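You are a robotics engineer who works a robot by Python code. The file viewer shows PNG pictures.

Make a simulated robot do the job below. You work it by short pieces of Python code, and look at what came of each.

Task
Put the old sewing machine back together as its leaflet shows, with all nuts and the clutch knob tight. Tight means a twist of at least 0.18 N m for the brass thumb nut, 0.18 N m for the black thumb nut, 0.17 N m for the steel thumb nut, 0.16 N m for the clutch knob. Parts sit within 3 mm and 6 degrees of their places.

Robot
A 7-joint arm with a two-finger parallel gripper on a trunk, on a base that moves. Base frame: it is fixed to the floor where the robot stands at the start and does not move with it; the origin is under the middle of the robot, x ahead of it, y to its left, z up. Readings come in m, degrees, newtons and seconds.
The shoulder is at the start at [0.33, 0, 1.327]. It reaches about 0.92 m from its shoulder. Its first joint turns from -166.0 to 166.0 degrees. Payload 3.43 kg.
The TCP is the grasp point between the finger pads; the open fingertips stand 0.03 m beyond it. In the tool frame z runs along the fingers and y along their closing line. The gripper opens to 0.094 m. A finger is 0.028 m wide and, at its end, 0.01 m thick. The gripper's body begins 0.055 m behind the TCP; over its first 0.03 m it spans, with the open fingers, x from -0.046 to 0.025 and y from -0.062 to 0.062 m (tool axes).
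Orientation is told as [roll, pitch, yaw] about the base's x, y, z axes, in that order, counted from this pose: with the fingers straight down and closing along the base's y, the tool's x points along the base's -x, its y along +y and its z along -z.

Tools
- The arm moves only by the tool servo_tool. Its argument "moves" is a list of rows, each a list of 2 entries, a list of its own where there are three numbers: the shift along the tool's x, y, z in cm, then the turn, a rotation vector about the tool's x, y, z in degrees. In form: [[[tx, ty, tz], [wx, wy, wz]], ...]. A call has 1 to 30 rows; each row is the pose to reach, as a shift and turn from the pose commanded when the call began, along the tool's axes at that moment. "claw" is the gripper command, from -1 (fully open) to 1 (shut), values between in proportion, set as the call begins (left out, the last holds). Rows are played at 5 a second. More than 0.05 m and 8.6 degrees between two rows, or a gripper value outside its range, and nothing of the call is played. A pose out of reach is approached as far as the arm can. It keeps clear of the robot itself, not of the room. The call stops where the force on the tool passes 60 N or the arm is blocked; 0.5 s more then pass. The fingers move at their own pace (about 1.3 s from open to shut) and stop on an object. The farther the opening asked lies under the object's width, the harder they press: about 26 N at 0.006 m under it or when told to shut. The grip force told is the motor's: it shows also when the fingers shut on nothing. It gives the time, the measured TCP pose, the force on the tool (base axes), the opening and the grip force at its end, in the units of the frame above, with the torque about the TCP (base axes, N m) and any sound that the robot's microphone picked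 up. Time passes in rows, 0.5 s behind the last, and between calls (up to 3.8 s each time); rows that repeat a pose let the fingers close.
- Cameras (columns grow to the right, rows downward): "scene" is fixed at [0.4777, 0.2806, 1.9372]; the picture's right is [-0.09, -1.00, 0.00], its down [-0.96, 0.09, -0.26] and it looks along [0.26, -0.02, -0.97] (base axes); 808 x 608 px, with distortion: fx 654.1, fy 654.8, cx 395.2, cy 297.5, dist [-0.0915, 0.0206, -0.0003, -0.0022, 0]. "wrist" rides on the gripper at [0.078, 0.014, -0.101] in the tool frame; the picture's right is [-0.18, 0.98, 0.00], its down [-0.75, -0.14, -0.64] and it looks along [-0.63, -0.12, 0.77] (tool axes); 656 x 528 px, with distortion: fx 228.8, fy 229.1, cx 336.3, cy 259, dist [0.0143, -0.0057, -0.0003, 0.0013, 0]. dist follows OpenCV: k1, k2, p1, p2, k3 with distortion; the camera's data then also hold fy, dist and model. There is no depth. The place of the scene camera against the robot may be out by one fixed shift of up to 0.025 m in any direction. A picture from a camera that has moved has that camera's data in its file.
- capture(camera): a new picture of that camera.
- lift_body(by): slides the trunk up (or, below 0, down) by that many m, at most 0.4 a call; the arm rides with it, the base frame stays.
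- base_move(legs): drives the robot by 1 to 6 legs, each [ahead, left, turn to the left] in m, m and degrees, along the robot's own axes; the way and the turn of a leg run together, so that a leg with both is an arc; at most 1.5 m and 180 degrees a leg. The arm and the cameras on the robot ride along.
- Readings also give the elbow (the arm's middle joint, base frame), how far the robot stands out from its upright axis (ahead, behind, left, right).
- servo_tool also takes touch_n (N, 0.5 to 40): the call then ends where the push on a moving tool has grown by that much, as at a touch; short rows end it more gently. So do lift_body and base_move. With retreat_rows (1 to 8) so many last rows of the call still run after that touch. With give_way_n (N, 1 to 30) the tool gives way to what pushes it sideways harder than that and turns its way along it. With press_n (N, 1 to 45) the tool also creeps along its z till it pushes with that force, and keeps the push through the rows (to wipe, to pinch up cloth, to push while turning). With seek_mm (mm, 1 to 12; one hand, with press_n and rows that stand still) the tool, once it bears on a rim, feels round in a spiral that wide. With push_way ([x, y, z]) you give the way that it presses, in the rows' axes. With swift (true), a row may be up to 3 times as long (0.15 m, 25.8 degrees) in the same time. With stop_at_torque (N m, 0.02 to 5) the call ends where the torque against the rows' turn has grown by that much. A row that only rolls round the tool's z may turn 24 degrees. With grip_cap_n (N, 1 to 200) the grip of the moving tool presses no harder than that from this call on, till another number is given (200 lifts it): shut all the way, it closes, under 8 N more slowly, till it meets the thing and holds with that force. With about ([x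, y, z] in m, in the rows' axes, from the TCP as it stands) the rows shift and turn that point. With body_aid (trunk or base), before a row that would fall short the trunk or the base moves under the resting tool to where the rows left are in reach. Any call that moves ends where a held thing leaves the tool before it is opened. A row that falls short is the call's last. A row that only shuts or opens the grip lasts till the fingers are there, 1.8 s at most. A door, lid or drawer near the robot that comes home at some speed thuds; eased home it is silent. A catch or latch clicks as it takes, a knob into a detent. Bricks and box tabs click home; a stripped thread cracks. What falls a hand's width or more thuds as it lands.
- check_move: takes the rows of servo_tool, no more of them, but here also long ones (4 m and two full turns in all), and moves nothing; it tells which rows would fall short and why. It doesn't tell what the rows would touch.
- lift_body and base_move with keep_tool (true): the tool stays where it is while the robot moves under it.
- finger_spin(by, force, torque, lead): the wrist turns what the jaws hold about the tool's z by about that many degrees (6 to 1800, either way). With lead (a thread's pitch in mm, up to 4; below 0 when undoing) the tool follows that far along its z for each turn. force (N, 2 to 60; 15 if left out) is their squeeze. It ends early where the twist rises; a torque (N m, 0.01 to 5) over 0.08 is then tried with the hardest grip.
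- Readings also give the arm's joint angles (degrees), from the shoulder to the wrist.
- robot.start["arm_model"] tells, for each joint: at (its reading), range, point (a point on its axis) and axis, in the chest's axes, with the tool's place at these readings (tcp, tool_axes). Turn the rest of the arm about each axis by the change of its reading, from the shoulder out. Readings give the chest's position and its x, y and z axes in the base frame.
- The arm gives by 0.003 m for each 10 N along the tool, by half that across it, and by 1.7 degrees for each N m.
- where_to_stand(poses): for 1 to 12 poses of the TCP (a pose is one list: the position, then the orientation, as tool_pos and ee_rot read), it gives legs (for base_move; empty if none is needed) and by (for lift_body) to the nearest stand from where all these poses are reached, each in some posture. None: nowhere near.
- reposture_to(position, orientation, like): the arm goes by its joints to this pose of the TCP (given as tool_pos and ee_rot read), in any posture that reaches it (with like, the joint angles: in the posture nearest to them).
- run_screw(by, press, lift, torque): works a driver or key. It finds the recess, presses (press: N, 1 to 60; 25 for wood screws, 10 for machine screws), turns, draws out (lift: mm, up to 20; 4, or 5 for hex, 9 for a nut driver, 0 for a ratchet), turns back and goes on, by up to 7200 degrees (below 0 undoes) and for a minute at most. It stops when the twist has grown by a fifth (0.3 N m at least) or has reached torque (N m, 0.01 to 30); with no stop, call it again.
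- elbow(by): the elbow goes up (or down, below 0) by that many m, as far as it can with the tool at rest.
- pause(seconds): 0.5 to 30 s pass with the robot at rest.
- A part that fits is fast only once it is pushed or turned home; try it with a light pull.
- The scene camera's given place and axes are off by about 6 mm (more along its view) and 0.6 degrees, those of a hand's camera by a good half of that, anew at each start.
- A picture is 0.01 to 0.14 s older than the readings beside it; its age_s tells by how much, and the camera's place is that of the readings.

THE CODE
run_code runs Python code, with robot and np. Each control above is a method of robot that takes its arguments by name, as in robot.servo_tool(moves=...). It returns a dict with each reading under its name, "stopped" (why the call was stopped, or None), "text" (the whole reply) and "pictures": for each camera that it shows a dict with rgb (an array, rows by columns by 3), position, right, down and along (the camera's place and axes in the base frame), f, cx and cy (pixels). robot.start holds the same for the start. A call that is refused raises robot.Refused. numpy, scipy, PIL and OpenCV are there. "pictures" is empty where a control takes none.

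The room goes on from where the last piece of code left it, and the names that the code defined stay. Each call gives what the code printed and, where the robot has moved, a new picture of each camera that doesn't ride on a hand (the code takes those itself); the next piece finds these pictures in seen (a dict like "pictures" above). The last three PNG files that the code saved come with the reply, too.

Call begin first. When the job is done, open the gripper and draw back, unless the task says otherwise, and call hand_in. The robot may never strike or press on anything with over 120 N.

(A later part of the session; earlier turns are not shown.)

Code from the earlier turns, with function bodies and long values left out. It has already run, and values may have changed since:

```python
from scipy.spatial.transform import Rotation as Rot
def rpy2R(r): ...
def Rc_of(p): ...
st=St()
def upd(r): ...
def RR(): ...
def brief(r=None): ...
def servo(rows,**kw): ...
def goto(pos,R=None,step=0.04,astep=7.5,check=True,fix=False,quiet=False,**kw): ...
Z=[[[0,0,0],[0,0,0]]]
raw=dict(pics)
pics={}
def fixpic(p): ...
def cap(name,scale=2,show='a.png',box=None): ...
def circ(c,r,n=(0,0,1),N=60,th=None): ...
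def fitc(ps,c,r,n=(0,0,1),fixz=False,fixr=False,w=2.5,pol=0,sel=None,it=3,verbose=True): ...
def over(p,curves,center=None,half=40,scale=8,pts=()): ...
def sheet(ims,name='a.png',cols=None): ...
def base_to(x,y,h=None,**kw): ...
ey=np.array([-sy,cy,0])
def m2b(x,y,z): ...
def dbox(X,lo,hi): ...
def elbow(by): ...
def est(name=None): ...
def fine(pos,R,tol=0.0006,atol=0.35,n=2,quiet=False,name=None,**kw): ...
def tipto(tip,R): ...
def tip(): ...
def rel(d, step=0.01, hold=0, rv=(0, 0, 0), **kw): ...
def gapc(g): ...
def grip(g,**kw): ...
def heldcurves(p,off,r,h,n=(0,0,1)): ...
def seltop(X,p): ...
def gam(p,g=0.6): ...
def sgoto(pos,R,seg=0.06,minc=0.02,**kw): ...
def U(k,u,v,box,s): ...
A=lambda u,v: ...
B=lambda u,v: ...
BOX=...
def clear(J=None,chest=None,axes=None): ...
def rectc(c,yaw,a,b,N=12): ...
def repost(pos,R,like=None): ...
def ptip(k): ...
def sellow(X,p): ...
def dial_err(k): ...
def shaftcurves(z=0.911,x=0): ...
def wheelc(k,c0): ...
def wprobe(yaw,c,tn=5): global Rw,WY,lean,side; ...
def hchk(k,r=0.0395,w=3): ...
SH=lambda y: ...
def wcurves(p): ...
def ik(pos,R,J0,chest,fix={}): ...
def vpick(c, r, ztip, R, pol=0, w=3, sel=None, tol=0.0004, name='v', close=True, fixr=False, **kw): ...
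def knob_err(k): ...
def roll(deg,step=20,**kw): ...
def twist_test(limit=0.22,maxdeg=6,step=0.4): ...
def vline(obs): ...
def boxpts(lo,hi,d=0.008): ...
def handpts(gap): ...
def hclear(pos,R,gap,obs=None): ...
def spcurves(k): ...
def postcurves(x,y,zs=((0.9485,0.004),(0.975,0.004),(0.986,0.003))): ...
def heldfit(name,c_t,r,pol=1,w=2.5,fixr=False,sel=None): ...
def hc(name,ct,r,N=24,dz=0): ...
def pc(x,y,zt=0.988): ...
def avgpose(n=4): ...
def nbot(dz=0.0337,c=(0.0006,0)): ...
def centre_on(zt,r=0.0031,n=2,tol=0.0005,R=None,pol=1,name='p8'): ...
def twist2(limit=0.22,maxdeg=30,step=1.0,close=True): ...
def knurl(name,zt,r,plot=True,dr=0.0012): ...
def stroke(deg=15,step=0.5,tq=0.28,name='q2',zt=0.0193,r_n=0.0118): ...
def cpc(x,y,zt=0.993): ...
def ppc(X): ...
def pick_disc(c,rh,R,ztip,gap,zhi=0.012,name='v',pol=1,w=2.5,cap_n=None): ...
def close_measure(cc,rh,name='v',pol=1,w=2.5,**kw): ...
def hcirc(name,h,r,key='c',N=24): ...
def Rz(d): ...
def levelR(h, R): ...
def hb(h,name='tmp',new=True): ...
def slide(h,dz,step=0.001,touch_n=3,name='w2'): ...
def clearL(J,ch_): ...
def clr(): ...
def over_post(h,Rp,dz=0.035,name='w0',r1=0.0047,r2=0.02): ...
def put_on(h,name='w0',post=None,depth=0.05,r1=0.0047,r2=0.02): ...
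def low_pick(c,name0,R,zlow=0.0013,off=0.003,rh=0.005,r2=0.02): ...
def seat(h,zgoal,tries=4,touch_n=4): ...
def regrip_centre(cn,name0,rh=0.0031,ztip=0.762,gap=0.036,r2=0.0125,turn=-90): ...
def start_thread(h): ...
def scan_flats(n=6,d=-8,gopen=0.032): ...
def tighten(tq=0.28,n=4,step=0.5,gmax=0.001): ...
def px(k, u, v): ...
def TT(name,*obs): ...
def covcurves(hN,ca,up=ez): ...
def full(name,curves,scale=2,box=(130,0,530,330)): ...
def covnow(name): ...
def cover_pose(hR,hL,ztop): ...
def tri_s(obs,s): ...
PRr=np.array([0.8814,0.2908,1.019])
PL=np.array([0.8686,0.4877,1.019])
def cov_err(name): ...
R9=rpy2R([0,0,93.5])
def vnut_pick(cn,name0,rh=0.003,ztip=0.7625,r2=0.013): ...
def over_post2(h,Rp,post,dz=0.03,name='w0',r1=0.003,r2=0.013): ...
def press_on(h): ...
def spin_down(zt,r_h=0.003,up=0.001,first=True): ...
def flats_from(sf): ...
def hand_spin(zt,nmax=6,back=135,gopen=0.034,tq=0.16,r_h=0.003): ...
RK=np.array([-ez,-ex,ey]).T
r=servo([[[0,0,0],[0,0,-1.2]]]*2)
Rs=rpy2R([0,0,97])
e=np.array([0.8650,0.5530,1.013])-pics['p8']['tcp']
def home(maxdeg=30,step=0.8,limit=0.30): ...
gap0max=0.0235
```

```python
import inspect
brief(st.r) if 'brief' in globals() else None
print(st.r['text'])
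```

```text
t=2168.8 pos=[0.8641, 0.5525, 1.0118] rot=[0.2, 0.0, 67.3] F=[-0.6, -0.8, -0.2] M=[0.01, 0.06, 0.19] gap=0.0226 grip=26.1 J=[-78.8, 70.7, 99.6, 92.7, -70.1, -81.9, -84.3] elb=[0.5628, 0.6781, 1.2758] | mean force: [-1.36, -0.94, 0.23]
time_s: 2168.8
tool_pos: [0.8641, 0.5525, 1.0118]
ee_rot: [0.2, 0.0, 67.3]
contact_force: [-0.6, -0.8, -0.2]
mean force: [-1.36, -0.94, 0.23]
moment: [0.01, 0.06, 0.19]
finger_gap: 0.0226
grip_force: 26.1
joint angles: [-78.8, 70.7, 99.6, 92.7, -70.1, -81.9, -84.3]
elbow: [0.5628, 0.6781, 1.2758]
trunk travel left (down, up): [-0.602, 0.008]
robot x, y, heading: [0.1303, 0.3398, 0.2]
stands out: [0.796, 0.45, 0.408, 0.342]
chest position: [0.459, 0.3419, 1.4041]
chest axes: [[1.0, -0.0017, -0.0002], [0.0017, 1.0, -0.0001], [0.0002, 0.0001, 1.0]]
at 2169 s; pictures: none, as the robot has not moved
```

```python
roll(-0.4); grip(0.034); roll(-45)
print(st.r['joint angles'])
gap0max=0.0235
ok,log=home(maxdeg=30,step=1.0,limit=0.28)
brief(st.r)
```

```text
t=2169.1 pos=[0.8641, 0.5525, 1.0118] rot=[0.2, 0.0, 67.3] F=[-1.5, -0.7, 0.1] M=[-0.01, 0.06, 0.17] gap=0.0226 grip=26.4 J=[-78.8, 70.7, 99.6, 92.7, -70.1, -81.9, -84.3] elb=[0.5628, 0.6781, 1.2758] | joints allow a turn about the tool's z of: [200.0, -110.0]
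t=2169.9 pos=[0.8642, 0.5519, 1.0131] rot=[-0.4, 0.0, 67.4] F=[-0.6, 0.4, -0.8] M=[0.0, 0.0, -0.05] gap=0.0334 grip=0.1 J=[-79.1, 70.7, 99.6, 93.1, -69.9, -81.6, -84.3] elb=[0.5606, 0.6782, 1.2771] | mean force: [-0.42, -0.39, -1.02] | joints allow a turn about the tool's z of: [200.0, -110.0]
t=2171.0 pos=[0.8643, 0.5519, 1.0127] rot=[-0.2, -0.1, 112.3] F=[0.6, 0.0, 0.4] M=[-0.01, -0.01, -0.01] gap=0.0334 grip=0.1 J=[-80.0, 66.1, 95.0, 93.2, -65.5, -86.5, -127.6] elb=[0.552, 0.6648, 1.2518] | joints allow a turn about the tool's z of: [240.0, -70.0]
[-80.0, 66.1, 95.0, 93.2, -65.5, -86.5, -127.6]
gap 0.0226 m0 0.07 F [-0.69, -0.01, 0.05]
after 3 s 0.24
[(0.7, 0.35, 0.17), (2.0, 0.43, 0.13), (2.8, 0.33, 0.2), (4.0, 0.38, 0.18), (4.7, 0.33, 0.19), (5.9, 0.41, 0.17), (6.8, 0.35, 0.19), (8.0, 0.33, 0.22), (8.8, 0.41, 0.15), (9.8, 0.36, 0.16), (10.9, 0.3, 0.17), (11.8, 0.36, 0.17), (12.7, 0.35, 0.22), (14.0, 0.33, 0.15), (14.6, 0.27, 0.22), (16.1, 0.34, 0.19), (16.8, 0.33, 0.21), (17.9, 0.32, 0.18), (18.8, 0.31, 0.22), (19.8, 0.33, 0.18), (20.8, 0.35, 0.17), (21.9, 0.32, 0.2), (22.9, 0.32, 0.21), (23.8, 0.34, 0.22), (24.5, 0.33, 0.31)] gap 0.0236 F [-1.3, -1.2, 0.3]
t=2213.1 pos=[0.8641, 0.5522, 1.013] rot=[0.0, 0.0, 87.8] F=[-0.7, -1.0, -0.2] M=[-0.01, 0.0, 0.24] gap=0.0236 grip=25.9 J=[-79.2, 69.0, 98.0, 92.7, -68.5, -83.6, -104.0] elb=[0.5601, 0.673, 1.268] | mean force: [-1.13, -0.38, 0.01]
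at 2213 s; pictures: scene
```

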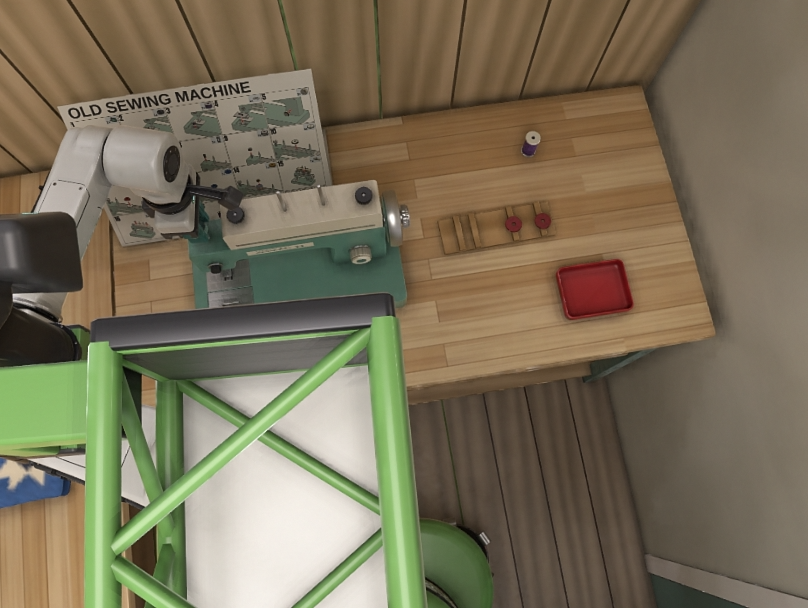

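```python
roll(-0.4); grip(0.034); roll(-7)
ok,log=home(maxdeg=10,step=0.8,limit=0.28)
brief(st.r)
```

```text
t=2213.4 pos=[0.8641, 0.5522, 1.013] rot=[0.0, 0.0, 87.8] F=[-1.0, -0.8, 0.5] M=[0.03, 0.05, 0.23] gap=0.0236 grip=25.8 J=[-79.2, 69.0, 98.0, 92.7, -68.5, -83.6, -104.0] elb=[0.5601, 0.673, 1.268] | joints allow a turn about the tool's z of: [220.0, -90.0]
t=2214.2 pos=[0.8644, 0.5527, 1.0133] rot=[-0.4, 0.1, 87.7] F=[0.2, -0.6, -0.4] M=[0.02, 0.02, 0.0] gap=0.0346 grip=0.2 J=[-79.5, 69.0, 97.9, 93.1, -68.4, -83.3, -104.0] elb=[0.5583, 0.6743, 1.2679] | mean force: [-0.33, -0.48, -0.71] | joints allow a turn about the tool's z of: [220.0, -90.0]
t=2214.8 pos=[0.8641, 0.5531, 1.0122] rot=[-0.3, 0.2, 94.9] F=[-0.3, 0.3, 0.3] M=[0.0, 0.0, -0.01] gap=0.0346 grip=0.1 J=[-79.8, 68.0, 97.1, 93.2, -67.4, -84.2, -110.7] elb=[0.5553, 0.6712, 1.2645] | joints allow a turn about the tool's z of: [220.0, -80.0]
gap 0.0228 m0 0.08 F [-0.21, 0.02, -0.2]
after 3 s 0.25
[(0.4, 0.43, 0.38)] gap 0.0228 F [-0.4, 1.0, 1.1]
t=2220.7 pos=[0.8655, 0.5537, 1.0129] rot=[-0.3, -0.1, 94.3] F=[0.2, 3.0, 0.1] M=[0.08, -0.1, 0.25] gap=0.0228 grip=26.2 J=[-79.6, 68.1, 97.0, 93.2, -67.4, -84.4, -110.4] elb=[0.5603, 0.6713, 1.2642] | mean force: [0.08, 2.79, 1.21]
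at 2221 s; pictures: scene
```

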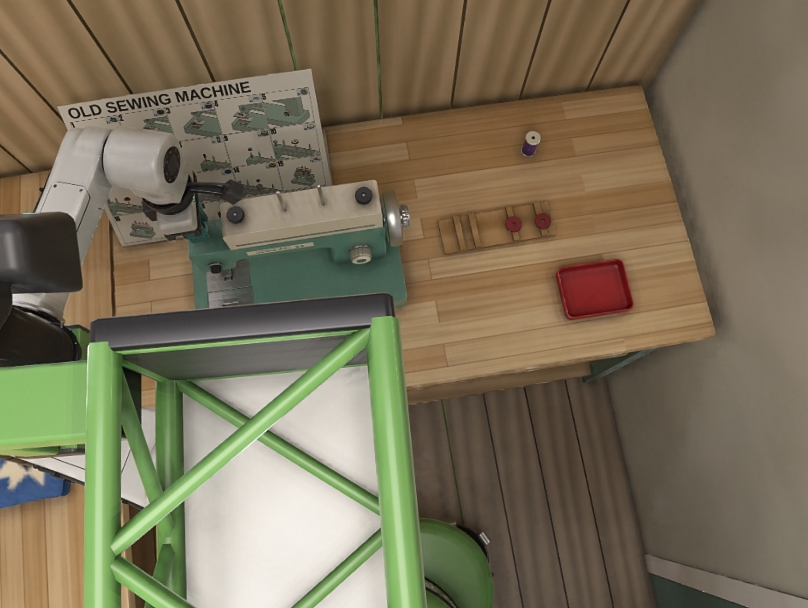

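```python
ok,log=home(maxdeg=6,step=0.8,limit=0.36)
brief(st.r)
```

```text
gap 0.0228 m0 0.22 F [-0.2, 3.31, 1.11]
after 3 s 0.29
[(0.5, 0.38, 0.36), (1.5, 0.34, 0.33), (2.4, 0.31, 0.29), (3.2, 0.34, 0.29), (3.9, 0.31, 0.31), (4.7, 0.34, 0.27), (5.7, 0.36, 0.26), (6.3, 0.32, 0.25)] gap 0.0234 F [0.9, -1.1, 2.3]
t=2236.5 pos=[0.8652, 0.5524, 1.0142] rot=[0.0, 0.2, 88.0] F=[-0.9, -0.3, 0.5] M=[-0.05, 0.09, 0.25] gap=0.0234 grip=26.0 J=[-79.3, 68.9, 98.0, 92.6, -68.5, -83.4, -104.2] elb=[0.5617, 0.6738, 1.2695] | mean force: [-0.45, -0.19, 1.19]
at 2236 s; pictures: scene
```

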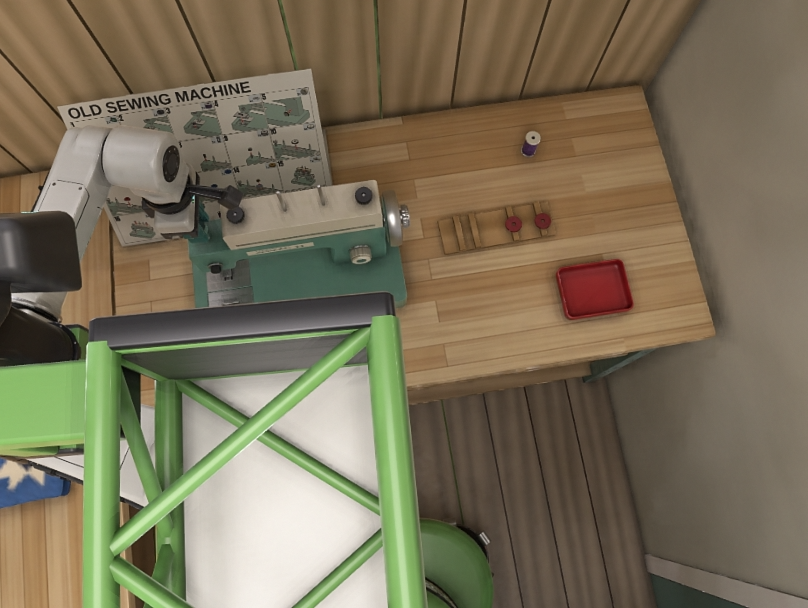

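```python
roll(-0.4); grip(0.044)
rel([0,0,0.115],step=0.015)
print(PL,PRr)
```

```text
t=2236.7 pos=[0.8652, 0.5524, 1.0142] rot=[0.0, 0.2, 88.0] F=[-0.4, -0.6, 1.0] M=[-0.06, 0.01, 0.28] gap=0.0236 grip=25.8 J=[-79.3, 68.9, 98.0, 92.6, -68.5, -83.4, -104.2] elb=[0.5605, 0.6733, 1.2702] | joints allow a turn about the tool's z of: [220.0, -90.0]
t=2237.5 pos=[0.8645, 0.553, 1.0123] rot=[0.0, 0.2, 88.0] F=[-0.3, -0.1, -0.4] M=[0.02, -0.02, 0.01] gap=0.0445 grip=0.0 J=[-79.2, 68.9, 98.0, 92.5, -68.5, -83.4, -104.1] elb=[0.5603, 0.6698, 1.2685] | mean force: [-0.4, -0.24, 0.36] | joints allow a turn about the tool's z of: [220.0, -90.0]
t=2239.5 pos=[0.8624, 0.55, 1.1273] rot=[0.0, 0.2, 88.0] F=[0.3, -0.1, 0.4] M=[0.0, -0.02, -0.01] gap=0.0445 grip=0.0 J=[-79.3, 77.8, 89.8, 99.3, -78.0, -92.2, -107.8] elb=[0.5653, 0.6877, 1.3281] | joints allow a turn about the tool's z of: [90.0, -70.0]
[0.8686 0.4877 1.019 ] [0.8814 0.2908 1.019 ]
at 2239 s; pictures: scene
```

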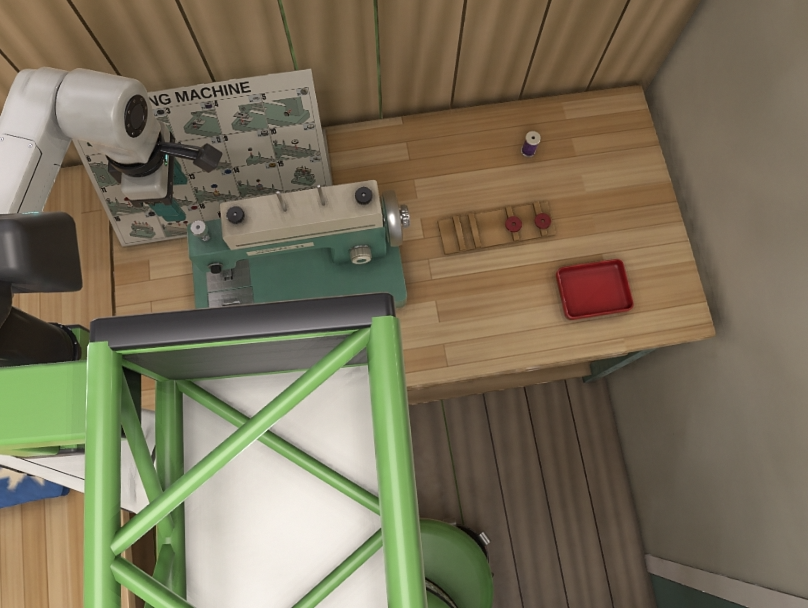

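```python
Rn=rpy2R([0,0,76.2])
sgoto([0.8688,0.4877,1.127],Rn)
goto([0.8688,0.4877,1.06],Rn,step=0.01,touch_n=4)
est('a1')
c_=heldfit('a1',pics['a1']['R'].T@(np.array([0.8688,0.4877,1.0205])-pics['a1']['tcp']),0.0031)
sheet([over('a1',[circ([0.8688,0.4877,1.0205],0.0031,N=16),circ([0.8688,0.4877,1.0205],0.0125,N=24)],center=[0.8688,0.4877,1.02],half=50,scale=7)])
```

```text
t=2240.7 pos=[0.8694, 0.4876, 1.1278] rot=[0.1, -0.1, 76.0] F=[-0.2, -0.3, 0.3] M=[0.0, 0.0, 0.05] gap=0.0445 grip=0.0 J=[-73.4, 77.8, 90.5, 103.9, -78.1, -92.4, -106.5] elb=[0.5989, 0.6786, 1.3272] | joints allow a turn about the tool's z of: [90.0, -70.0]
{'mach': 0.141, 'leaf': 0.207, 'back': 0.196, 'right': 0.638, 'table': 0.448}
t=2243.8 pos=[0.8679, 0.4869, 1.0589] rot=[0.0, 0.1, 76.4] F=[1.2, 0.2, 0.6] M=[0.03, 0.02, 0.01] gap=0.0445 grip=0.0 J=[-73.8, 72.3, 96.0, 100.8, -71.5, -87.6, -104.7] elb=[0.5935, 0.6716, 1.2926] | joints allow a turn about the tool's z of: [150.0, -80.0]
a1 held c (tool mm) [ -32.17 -308.07   -9.31] dia 319.9
at 2244 s; pictures: scene, a.png
```

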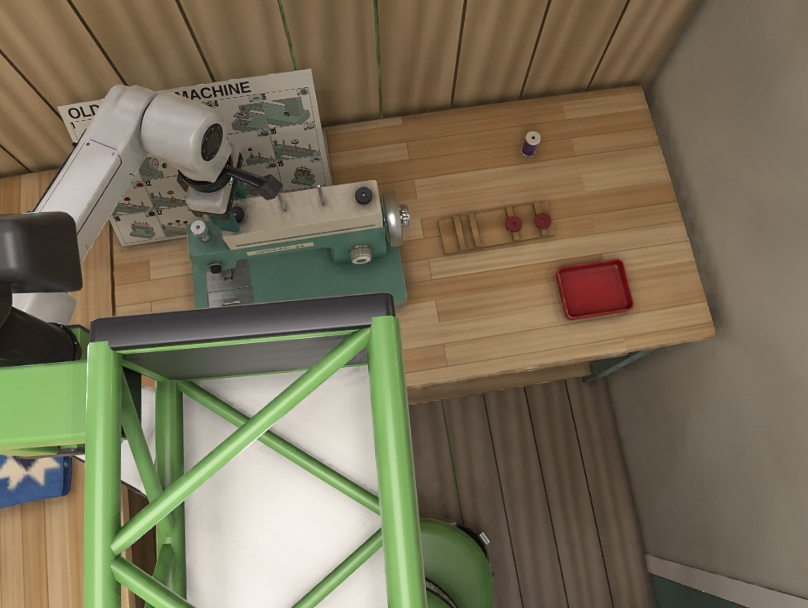

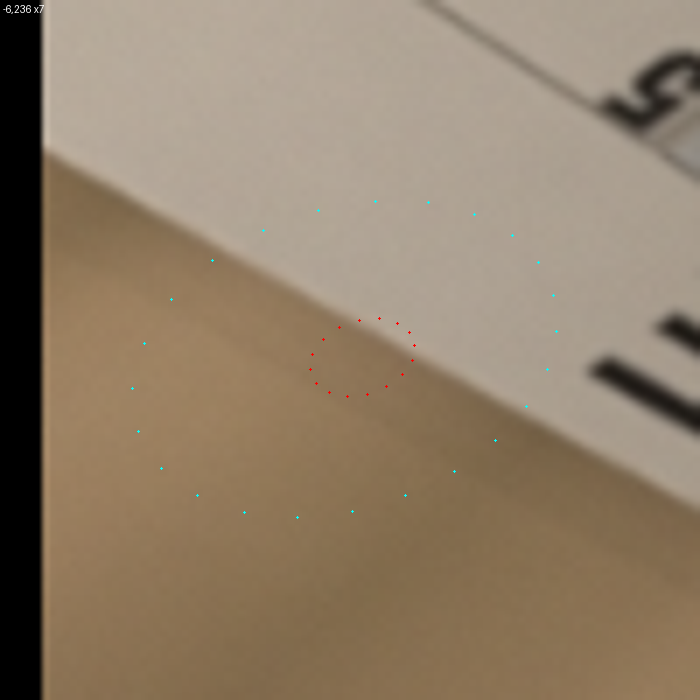

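```python
p=pics['a1']
print({k:(np.round(v,4) if not isinstance(v,(str,dict)) and np.size(v)<12 else type(v)) for k,v in p.items()})
from PIL import Image
Image.fromarray(p['rgb']).resize((1312,1056)).save('a.png')
```

```text
{'position': array([0.9383, 0.3875, 1.1847]), 'right': array([-0.1637, -0.1038,  0.981 ]), 'down': array([0.544 , 0.8201, 0.1775]), 'along': array([-0.823 ,  0.5628, -0.0777]), 'f': 228.8, 'cx': 336.3, 'cy': 259.0, 'fy': 229.1, 'dist': array([ 0.0143, -0.0057, -0.0003,  0.0013,  0.    ]), 'model': <class 'str'>, 'age_s': 0.044, 'gap': 0.0939, 'rgb': <class 'numpy.ndarray'>, 'tcp': array([0.8353, 0.4529, 1.1723]), 'R': array([[ 0.1357, -0.1437, -0.9803],
       [-0.9549, -0.2827, -0.0907],
       [-0.2641,  0.9484, -0.1755]])}
at 2244 s; pictures: a.png
```

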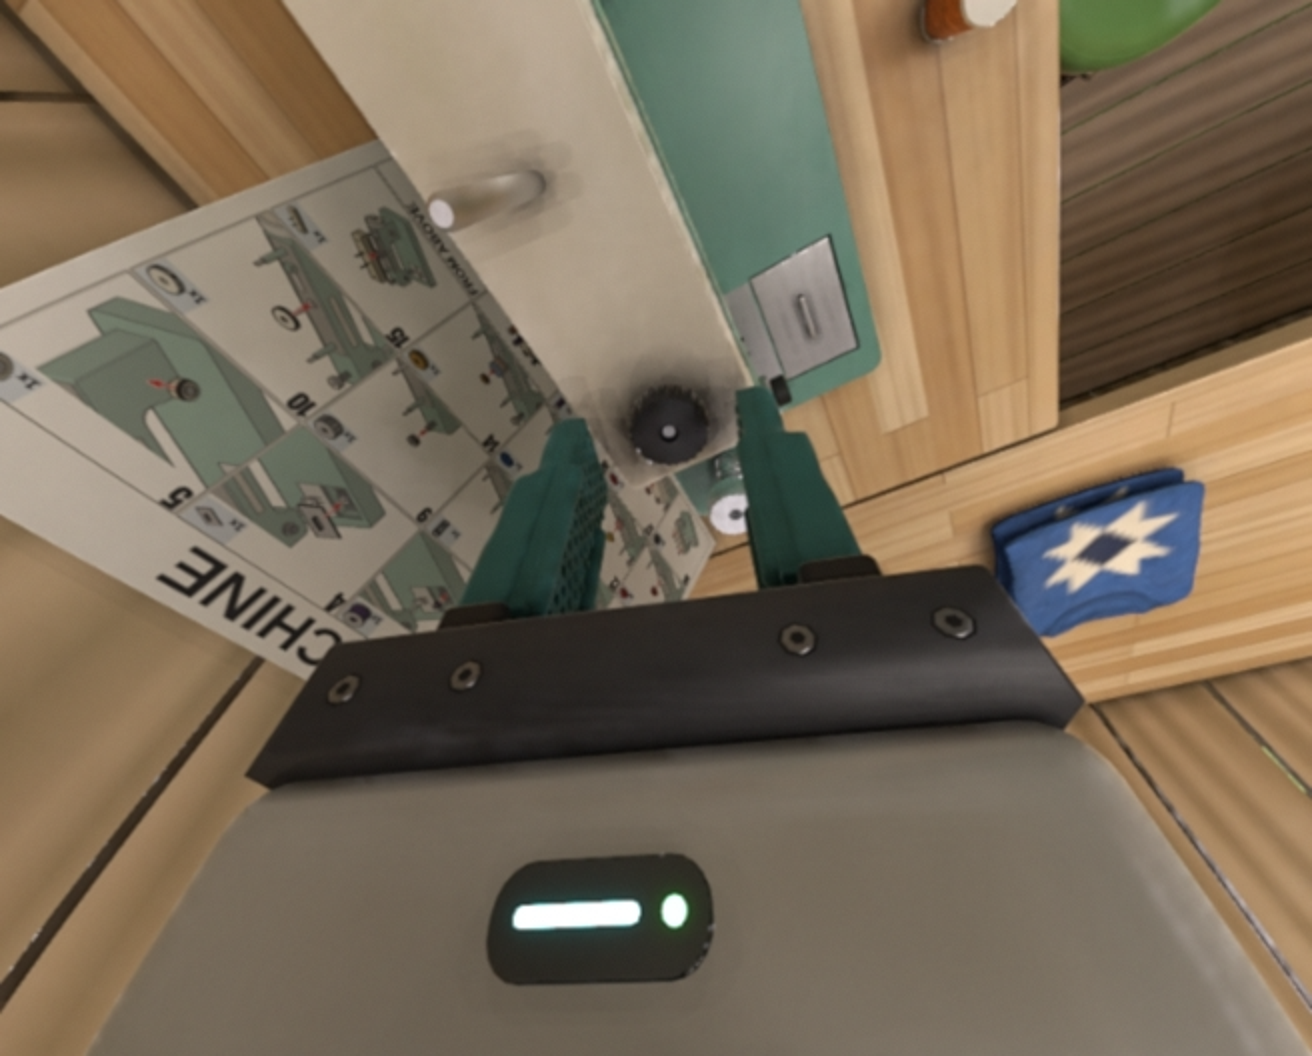

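```python
import dis
names=[n for n in cap.__code__.co_names if n in globals()]
cands=[]
for k in ['z7','z8','z9','p8','w0','v']:
    if k in raw:
        Rm_=pics[k]['R']; Rp_=Rm_@raw[k]['R'].T@Rm_; cands.append(Rc_of(raw[k])@Rp_)
print([np.abs(c-cands[0]).max() for c in cands])
Rn=cands[0].copy(); print(Rn); Rn_backup=Rn.copy()
pics['a1']=fixpic(raw['a1'])
# list the globals my helpers depend on, so as not to overwrite them again
deps=set()
for n,o in list(globals().items()):
    if inspect.isfunction(o) and o.__globals__ is globals():
        def names(co):
            s={i.argval for i in dis.get_instructions(co) if i.opname=='LOAD_GLOBAL'}
            for c in co.co_consts:
                if hasattr(c,'co_names'): s|=names(c)
            return s
        deps|={m for m in names(o.__code__) if m in globals() and not inspect.isfunction(globals()[m])}
print(sorted(deps))
c_=heldfit('a1',pics['a1']['R'].T@(np.array([0.8688,0.4877,1.0205])-pics['a1']['tcp']),0.0031)
sheet([over('a1',[circ([0.8688,0.4877,1.0205],0.0031,N=16),circ([0.8688,0.4877,1.0205],0.0125,N=24)],center=[0.8688,0.4877,1.02],half=50,scale=7)])
```

```text
[0.0, 9.992007221626409e-16, 9.992007221626409e-16, 9.992007221626409e-16, 8.881784197001252e-16, 8.881784197001252e-16]
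[[-0.1841  0.9829 -0.0001]
 [-0.7535 -0.1412 -0.6421]
 [-0.6311 -0.1181  0.7667]]
['AM', 'BOX', 'CAMOFF', 'CP', 'Cn', 'FO', 'Image', 'ImageDraw', 'MO', 'OB', 'PL', 'PRr', 'R0', 'RM', 'RV', 'Rn', 'Rot', 'Rw', 'S0', 'TC', 'WY', 'Z', 'ZA', 'ZT', 'cov', 'cv2', 'ex', 'ey', 'ez', 'gap0max', 'held', 'lean', 'mouth', 'ncap', 'np', 'pics', 'raw', 'robot', 'side', 'st', 'toolcam']
a1 held c (tool mm) [-1.09  0.4  39.14] dia 7.09
at 2244 s; pictures: a.png
```

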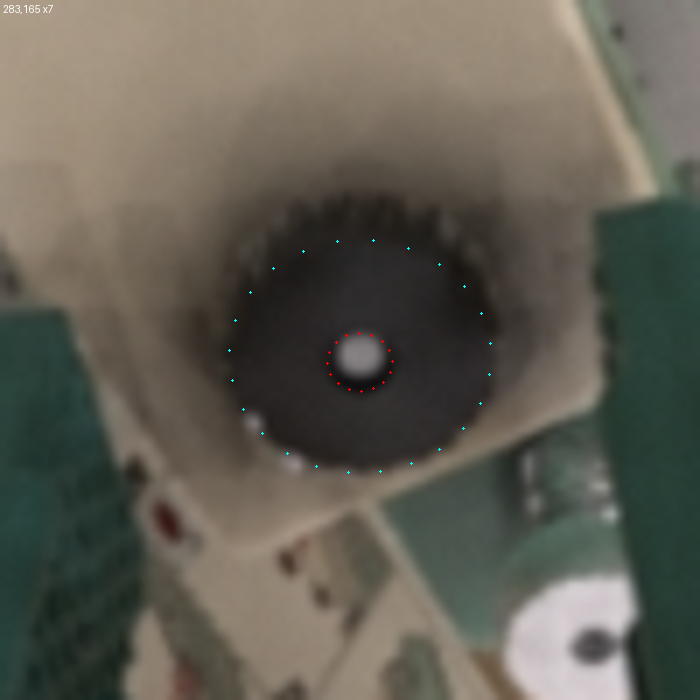

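```python
e=np.array([0.8688,0.4877,1.0415])-pics['a1']['tcp']; print(e)
rel(e,step=0.003,hold=2,touch_n=3)
grip(0.035)
est('a2'); print(pics['a2']['tcp'].round(4)); c_=heldfit('a2',[0,0,0.021],0.0031)
sheet([over('a2',[circ([0.8688,0.4877,1.0205],0.0031,N=16),circ([0.8688,0.4877,1.0205],0.0125,N=24)],center=[0.8688,0.4877,1.02],half=50,scale=7)])
```

```text
[ 0.      0.0014 -0.0181]
t=2245.8 pos=[0.8688, 0.4877, 1.041] rot=[0.0, 0.1, 76.4] F=[0.3, -0.2, 0.3] M=[0.03, -0.01, -0.02] gap=0.0445 grip=0.0 J=[-74.0, 70.8, 97.2, 99.6, -69.9, -86.4, -103.8] elb=[0.59, 0.6684, 1.2815] | mean force: [-0.43, 0.1, 0.1] | joints allow a turn about the tool's z of: [160.0, -80.0]
t=2246.6 pos=[0.869, 0.4878, 1.0406] rot=[0.0, 0.1, 76.4] F=[0.4, 0.8, 0.5] M=[0.0, 0.01, 0.03] gap=0.0354 grip=0.1 J=[-74.0, 70.7, 97.2, 99.5, -69.9, -86.4, -103.8] elb=[0.5924, 0.6665, 1.2803] | mean force: [0.18, 0.1, -0.19] | joints allow a turn about the tool's z of: [160.0, -80.0]
[0.8698 0.4876 1.0411]
a2 held c (tool mm) [ 0.32  0.18 21.  ] dia 6.79
at 2247 s; pictures: scene, a.png
```

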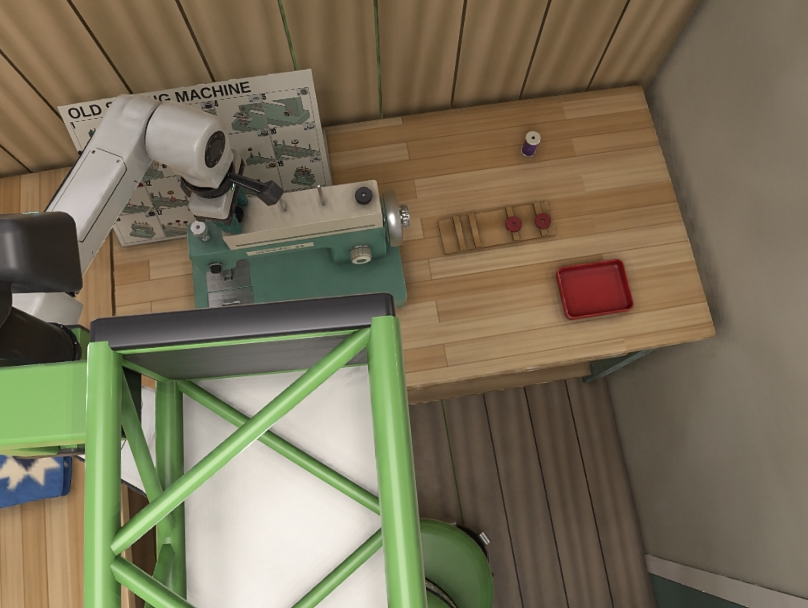

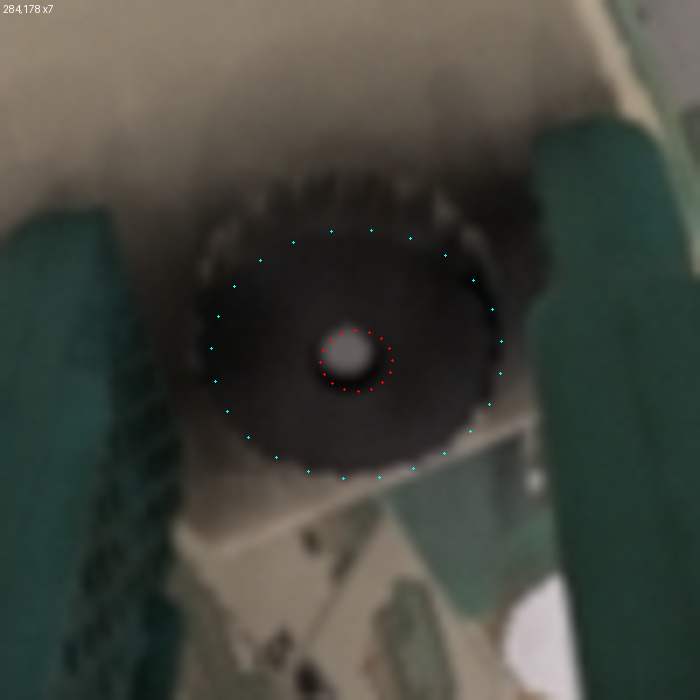

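```python
gap0max=0.0252
ok,log=home(maxdeg=44,step=1.0,limit=0.30)
brief(st.r); print(ok)
```

```text
gap 0.0242 m0 0.08 F [-0.81, 0.04, 0.01]
[(0.5, 0.2, 0.1), (1.7, 0.45, 0.12), (2.5, 0.28, 0.11), (3.4, 0.35, 0.15), (4.5, 0.34, 0.1), (5.5, 0.32, 0.15), (6.7, 0.31, 0.09), (7.7, 0.28, 0.08), (8.5, 0.32, 0.15), (9.5, 0.32, 0.17), (10.5, 0.33, -0.04), (11.5, 0.22, 0.07), (12.5, 0.42, 0.01), (13.6, 0.39, 0.12), (14.4, 0.33, 0.22), (15.4, 0.21, 0.2), (16.5, 0.49, 0.02), (17.4, 0.3, 0.19), (18.5, 0.41, 0.21), (19.3, 0.25, 0.07), (20.6, 0.41, 0.12), (21.4, 0.19, 0.07), (22.5, 0.29, 0.21), (23.6, 0.41, 0.16), (24.4, 0.35, 0.14), (25.3, 0.25, 0.17), (26.5, 0.44, 0.14), (27.8, 0.32, 0.09), (28.4, 0.33, 0.14), (29.7, 0.27, 0.12), (30.6, 0.34, 0.12), (31.4, 0.24, 0.05), (32.5, 0.29, 0.16), (33.6, 0.33, 0.16), (34.6, 0.3, 0.02), (35.5, 0.37, 0.16), (36.4, 0.3, 0.12), (37.5, 0.36, 0.08), (38.6, 0.44, 0.04), (39.3, 0.27, 0.07), (40.7, 0.38, 0.23), (41.4, 0.4, 0.24), (42.7, 0.45, 0.1), (43.4, 0.31, 0.2)] gap 0.0244 F [-0.3, 0.4, -0.3]
t=2315.4 pos=[0.8693, 0.488, 1.041] rot=[-0.4, 0.1, 33.0] F=[-1.0, 0.3, -1.4] M=[-0.06, -0.01, 0.2] gap=0.0244 grip=26.2 J=[-73.2, 74.4, 100.8, 99.1, -73.1, -81.9, -61.6] elb=[0.5978, 0.6686, 1.3011] | mean force: [-0.81, 0.1, -0.12]
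False
at 2315 s; pictures: scene
```

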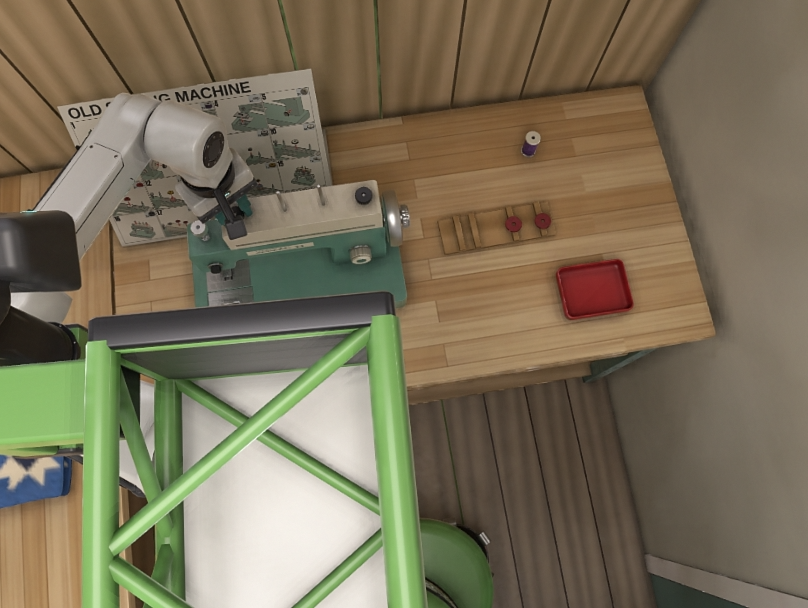

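```python
roll(-0.4); grip(0.035); roll(-45)
ok,log=home(maxdeg=44,step=1.0,limit=0.30)
brief(st.r); print(ok)
```

```text
t=2315.7 pos=[0.8693, 0.488, 1.041] rot=[-0.4, 0.2, 33.0] F=[-1.5, 0.2, -0.2] M=[-0.11, -0.02, 0.13] gap=0.0244 grip=26.2 J=[-73.2, 74.4, 100.8, 99.0, -73.1, -81.9, -61.5] elb=[0.5978, 0.6686, 1.3011] | joints allow a turn about the tool's z of: [120.0, -130.0]
t=2316.5 pos=[0.8693, 0.4873, 1.0429] rot=[-0.3, 0.2, 33.1] F=[0.2, 0.2, -0.8] M=[-0.02, -0.04, 0.02] gap=0.0343 grip=0.1 J=[-73.2, 74.5, 100.7, 99.0, -73.2, -82.0, -61.5] elb=[0.5957, 0.6684, 1.3048] | mean force: [-0.57, -0.37, -1.15] | joints allow a turn about the tool's z of: [120.0, -130.0]
t=2317.5 pos=[0.8686, 0.4882, 1.0409] rot=[-0.3, 0.3, 78.2] F=[-0.1, -0.2, -0.1] M=[-0.02, 0.04, 0.04] gap=0.0343 grip=0.1 J=[-74.2, 70.7, 97.2, 99.6, -69.9, -86.1, -105.6] elb=[0.5904, 0.6648, 1.2823] | joints allow a turn about the tool's z of: [170.0, -80.0]
gap 0.024 m0 0.18 F [-1.38, 0.2, 0.0]
[(1.1, 0.41, 0.12), (2.0, 0.46, 0.14), (3.0, 0.38, 0.15), (4.1, 0.43, 0.17), (4.9, 0.36, 0.11), (5.9, 0.34, 0.16), (7.0, 0.43, 0.17), (8.1, 0.37, 0.1), (9.1, 0.44, 0.15), (9.9, 0.4, 0.12), (11.4, 0.44, 0.26), (12.1, 0.37, 0.22), (13.0, 0.39, 0.17), (14.0, 0.36, 0.13), (15.0, 0.4, 0.16), (16.1, 0.39, 0.12), (17.2, 0.39, 0.1), (17.9, 0.32, 0.17), (19.2, 0.4, 0.1), (19.8, 0.31, 0.19), (21.3, 0.36, 0.19), (21.9, 0.41, 0.14), (23.2, 0.37, 0.21), (24.1, 0.36, 0.21)] gap 0.0253 F [-0.4, -0.4, -0.7]
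t=2356.1 pos=[0.8692, 0.4896, 1.0421] rot=[-0.2, 0.2, 54.3] F=[-0.2, -0.5, 0.1] M=[-0.15, -0.13, 0.21] gap=0.0253 grip=25.7 J=[-73.6, 73.0, 99.2, 99.3, -71.8, -83.9, -82.4] elb=[0.597, 0.6692, 1.2946] | mean force: [-0.69, -0.6, -0.21]
False
at 2356 s; pictures: scene
```

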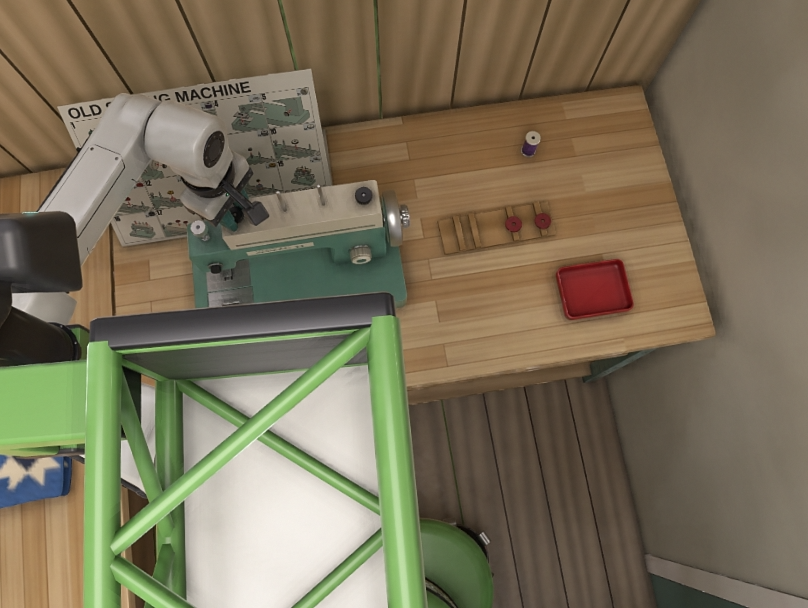

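```python
roll(-0.4); grip(0.035); roll(-8.5)
ok,log=home(maxdeg=16,step=0.8,limit=0.30)
brief(st.r); print(ok)
```

```text
t=2356.5 pos=[0.8692, 0.4896, 1.0421] rot=[-0.2, 0.3, 54.3] F=[-1.6, 0.0, 1.5] M=[-0.02, 0.0, 0.05] gap=0.0253 grip=26.3 J=[-73.6, 72.9, 99.2, 99.2, -71.9, -83.9, -82.4] elb=[0.5953, 0.6686, 1.2927] | joints allow a turn about the tool's z of: [140.0, -110.0]
t=2357.5 pos=[0.8698, 0.4886, 1.0407] rot=[-0.2, 0.3, 54.3] F=[0.7, 0.2, -0.1] M=[0.01, -0.01, 0.0] gap=0.0349 grip=0.0 J=[-73.5, 72.9, 99.2, 99.1, -71.9, -83.9, -82.3] elb=[0.5953, 0.6686, 1.2927] | mean force: [-0.42, -0.19, 0.25] | joints allow a turn about the tool's z of: [140.0, -110.0]
t=2358.1 pos=[0.87, 0.4881, 1.0409] rot=[-0.1, 0.2, 63.0] F=[0.1, -0.7, -0.2] M=[-0.02, -0.02, 0.0] gap=0.0349 grip=0.1 J=[-73.7, 71.8, 98.2, 99.2, -70.9, -85.1, -90.7] elb=[0.5923, 0.6679, 1.284] | joints allow a turn about the tool's z of: [150.0, -100.0]
gap 0.024 m0 -0.04 F [-1.36, 0.37, 0.17]
after 3 s 0.4
[(0.8, 0.34, 0.13), (1.6, 0.21, 0.18), (2.2, 0.31, 0.19), (3.2, 0.31, 0.21), (3.8, 0.36, 0.22), (4.5, 0.29, 0.09), (5.4, 0.4, 0.21), (6.1, 0.4, 0.12), (6.9, 0.31, 0.04), (7.7, 0.51, 0.19), (8.4, 0.36, 0.28), (9.2, 0.41, 0.27), (10.1, 0.32, 0.15), (11.1, 0.38, 0.08), (11.6, 0.47, 0.07), (12.5, 0.46, 0.15), (13.4, 0.49, 0.25), (14.1, 0.27, 0.28), (14.7, 0.23, 0.41)] gap 0.0246 F [0.8, -1.7, 1.2]
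t=2391.1 pos=[0.8693, 0.4891, 1.0412] rot=[-0.2, 0.4, 48.3] F=[-0.3, -0.1, 0.4] M=[-0.33, -0.13, 0.4] gap=0.0246 grip=25.7 J=[-73.4, 73.3, 99.5, 99.0, -72.4, -83.6, -76.5] elb=[0.5946, 0.6682, 1.2965] | mean force: [-0.93, -0.6, 0.81]
True
at 2391 s; pictures: scene
```

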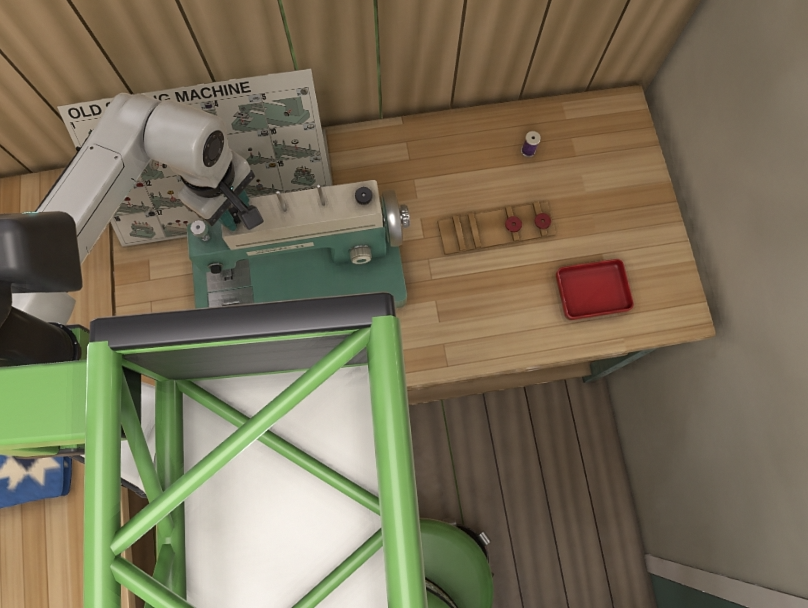

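```python
for i in range(4):
    r=upd(robot.pause(seconds=0.6)); print(r['moment'],r['finger_gap'])
ok,log=home(maxdeg=5,step=0.8,limit=0.38)
brief(st.r); print(ok)
```

```text
[0.13, 0.08, 0.12] 0.0246
[0.15, 0.07, 0.15] 0.0246
[-0.14, -0.05, 0.4] 0.0246
[-0.24, -0.02, 0.39] 0.0246
gap 0.0246 m0 0.102 F [-0.75, -0.76, 0.68]
after 3 s 0.15
after 3 s 0.31
[(0.9, 0.48, 0.4), (1.5, 0.42, 0.36), (2.6, 0.46, 0.28), (3.1, 0.45, 0.31), (4.2, 0.45, 0.39), (4.6, 0.46, 0.35), (5.5, 0.44, 0.37)] gap 0.0251 F [3.4, -1.4, 1.5]
t=2410.7 pos=[0.8687, 0.4884, 1.0422] rot=[-0.3, 0.0, 42.8] F=[2.8, -0.6, -0.2] M=[-0.11, -0.05, 0.37] gap=0.0251 grip=25.6 J=[-73.5, 73.7, 99.9, 99.4, -72.2, -82.9, -71.2] elb=[0.5954, 0.6709, 1.2964] | mean force: [2.75, -1.03, 0.9]
False
at 2411 s; pictures: scene
```

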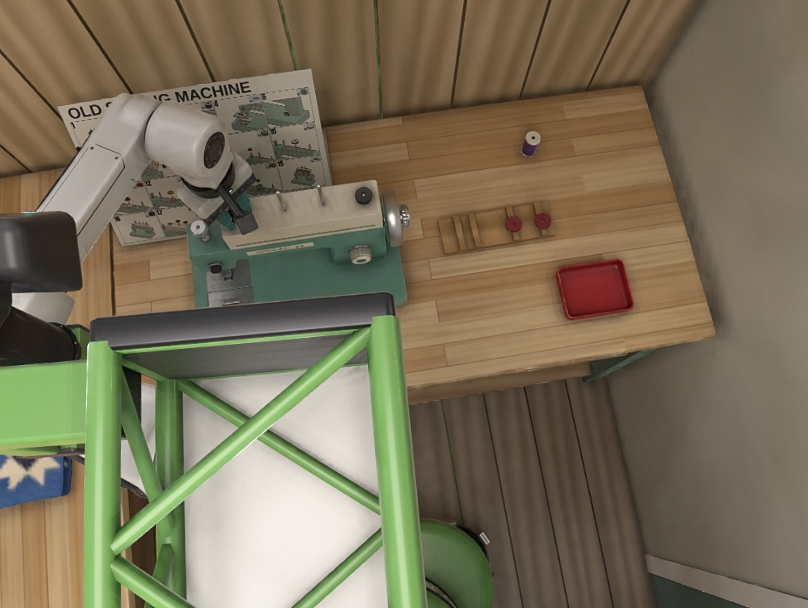

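```python
roll(-0.5); grip(0.044)
rel([0,0,0.09],step=0.015)
print(BOX)
```

```text
t=2411.3 pos=[0.8687, 0.4885, 1.0423] rot=[-0.4, 0.0, 42.7] F=[-0.5, -0.8, 0.5] M=[-0.05, -0.07, 0.12] gap=0.0251 grip=25.8 J=[-73.3, 74.3, 100.5, 99.3, -72.7, -82.2, -71.4] elb=[0.5955, 0.6695, 1.2997] | joints allow a turn about the tool's z of: [130.0, -120.0]
t=2412.1 pos=[0.8682, 0.4889, 1.0426] rot=[-0.4, 0.0, 42.8] F=[0.1, -0.2, 0.5] M=[0.0, 0.03, 0.0] gap=0.0442 grip=0.0 J=[-73.5, 74.3, 100.5, 99.4, -72.7, -82.2, -71.4] elb=[0.5955, 0.6712, 1.3011] | mean force: [-0.06, -0.31, -0.5] | joints allow a turn about the tool's z of: [130.0, -120.0]
t=2413.7 pos=[0.8688, 0.4873, 1.1325] rot=[-0.4, -0.1, 42.7] F=[0.9, 0.6, 0.4] M=[0.05, -0.03, 0.01] gap=0.0442 grip=0.0 J=[-73.4, 80.7, 92.8, 104.0, -80.4, -89.1, -73.7] elb=[0.5988, 0.6828, 1.3473] | joints allow a turn about the tool's z of: [30.0, -100.0]
{'arm': ([-0.03, -0.137, 0.75], [0.03, 0.187, 0.95]), 'posts': ([-0.008, -0.115, 0.75], [0.008, 0.165, 1.02]), 'shaft': ([-0.048, -0.19, 0.862], [0.048, -0.135, 0.96]), 'bed': ([-0.12, -0.17, 0.75], [0.06, 0.215, 0.81]), 'leaf': ([0.12, -0.05, 0.75], [0.3, 0.39, 1.03]), 'cover': ([-0.032, -0.135, 0.75], [0.032, 0.117, 1.025]), 'pins': ([-0.018, -0.063, 0.75], [0.018, 0.033, 1.075])}
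at 2414 s; pictures: scene
```

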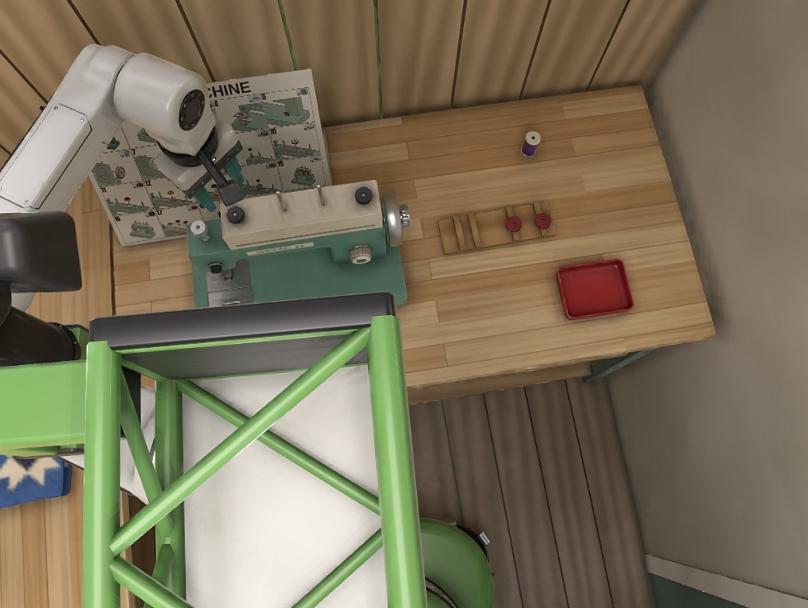

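```python
base_to(0.15,0.17)
Rq=rpy2R([0,0,54.2])
sgoto([0.8815,0.2902,1.125],Rq)
goto([0.8815,0.2902,1.06],Rq,step=0.01,touch_n=4)
est('a1'); print(pics['a1']['tcp'].round(4))
cc,_=fitc(['a1'],[0.8815,0.2902,1.0205],0.0033,pol=1,fixz=True)
sheet([over('a1',[circ(cc,0.0031,N=16),circ(cc,0.0125,N=24)],center=cc,half=50,scale=7)])
```

```text
t=2415.4 pos=[0.8869, 0.3174, 1.1315] rot=[-0.4, -0.1, 42.7] F=[0.2, 0.3, -1.0] M=[0.0, 0.01, -0.03] gap=0.0442 grip=0.0 J=[-73.5, 80.7, 92.9, 104.0, -80.4, -89.1, -73.7] elb=[0.62, 0.5135, 1.3445]
[0.1481, 0.1705, 0.4] [0.4786, 0.1711, 1.4078] [0.815, 0.45, 0.415, 0.322]
t=2416.2 pos=[0.8818, 0.2906, 1.1251] rot=[-0.1, 0.3, 54.4] F=[0.0, -0.1, 0.2] M=[-0.02, 0.04, -0.04] gap=0.0442 grip=0.0 J=[-71.5, 78.8, 92.8, 106.5, -78.7, -90.4, -89.7] elb=[0.6278, 0.5074, 1.3347] | joints allow a turn about the tool's z of: [60.0, -90.0]
{'mach': 0.135, 'leaf': 0.21, 'back': 0.189, 'right': 0.468, 'table': 0.445}
t=2419.1 pos=[0.8818, 0.2896, 1.0609] rot=[0.1, -0.1, 54.3] F=[-0.9, -0.7, -0.1] M=[0.02, 0.04, 0.0] gap=0.0442 grip=0.0 J=[-71.6, 73.9, 98.3, 103.6, -72.2, -86.1, -88.2] elb=[0.625, 0.4961, 1.2984] | joints allow a turn about the tool's z of: [110.0, -100.0]
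[0.8823 0.29   1.0607]
c [0.882  0.2897 1.0205] dia 7.15 med res 0.08 [45]
at 2419 s; pictures: scene, a.png
```

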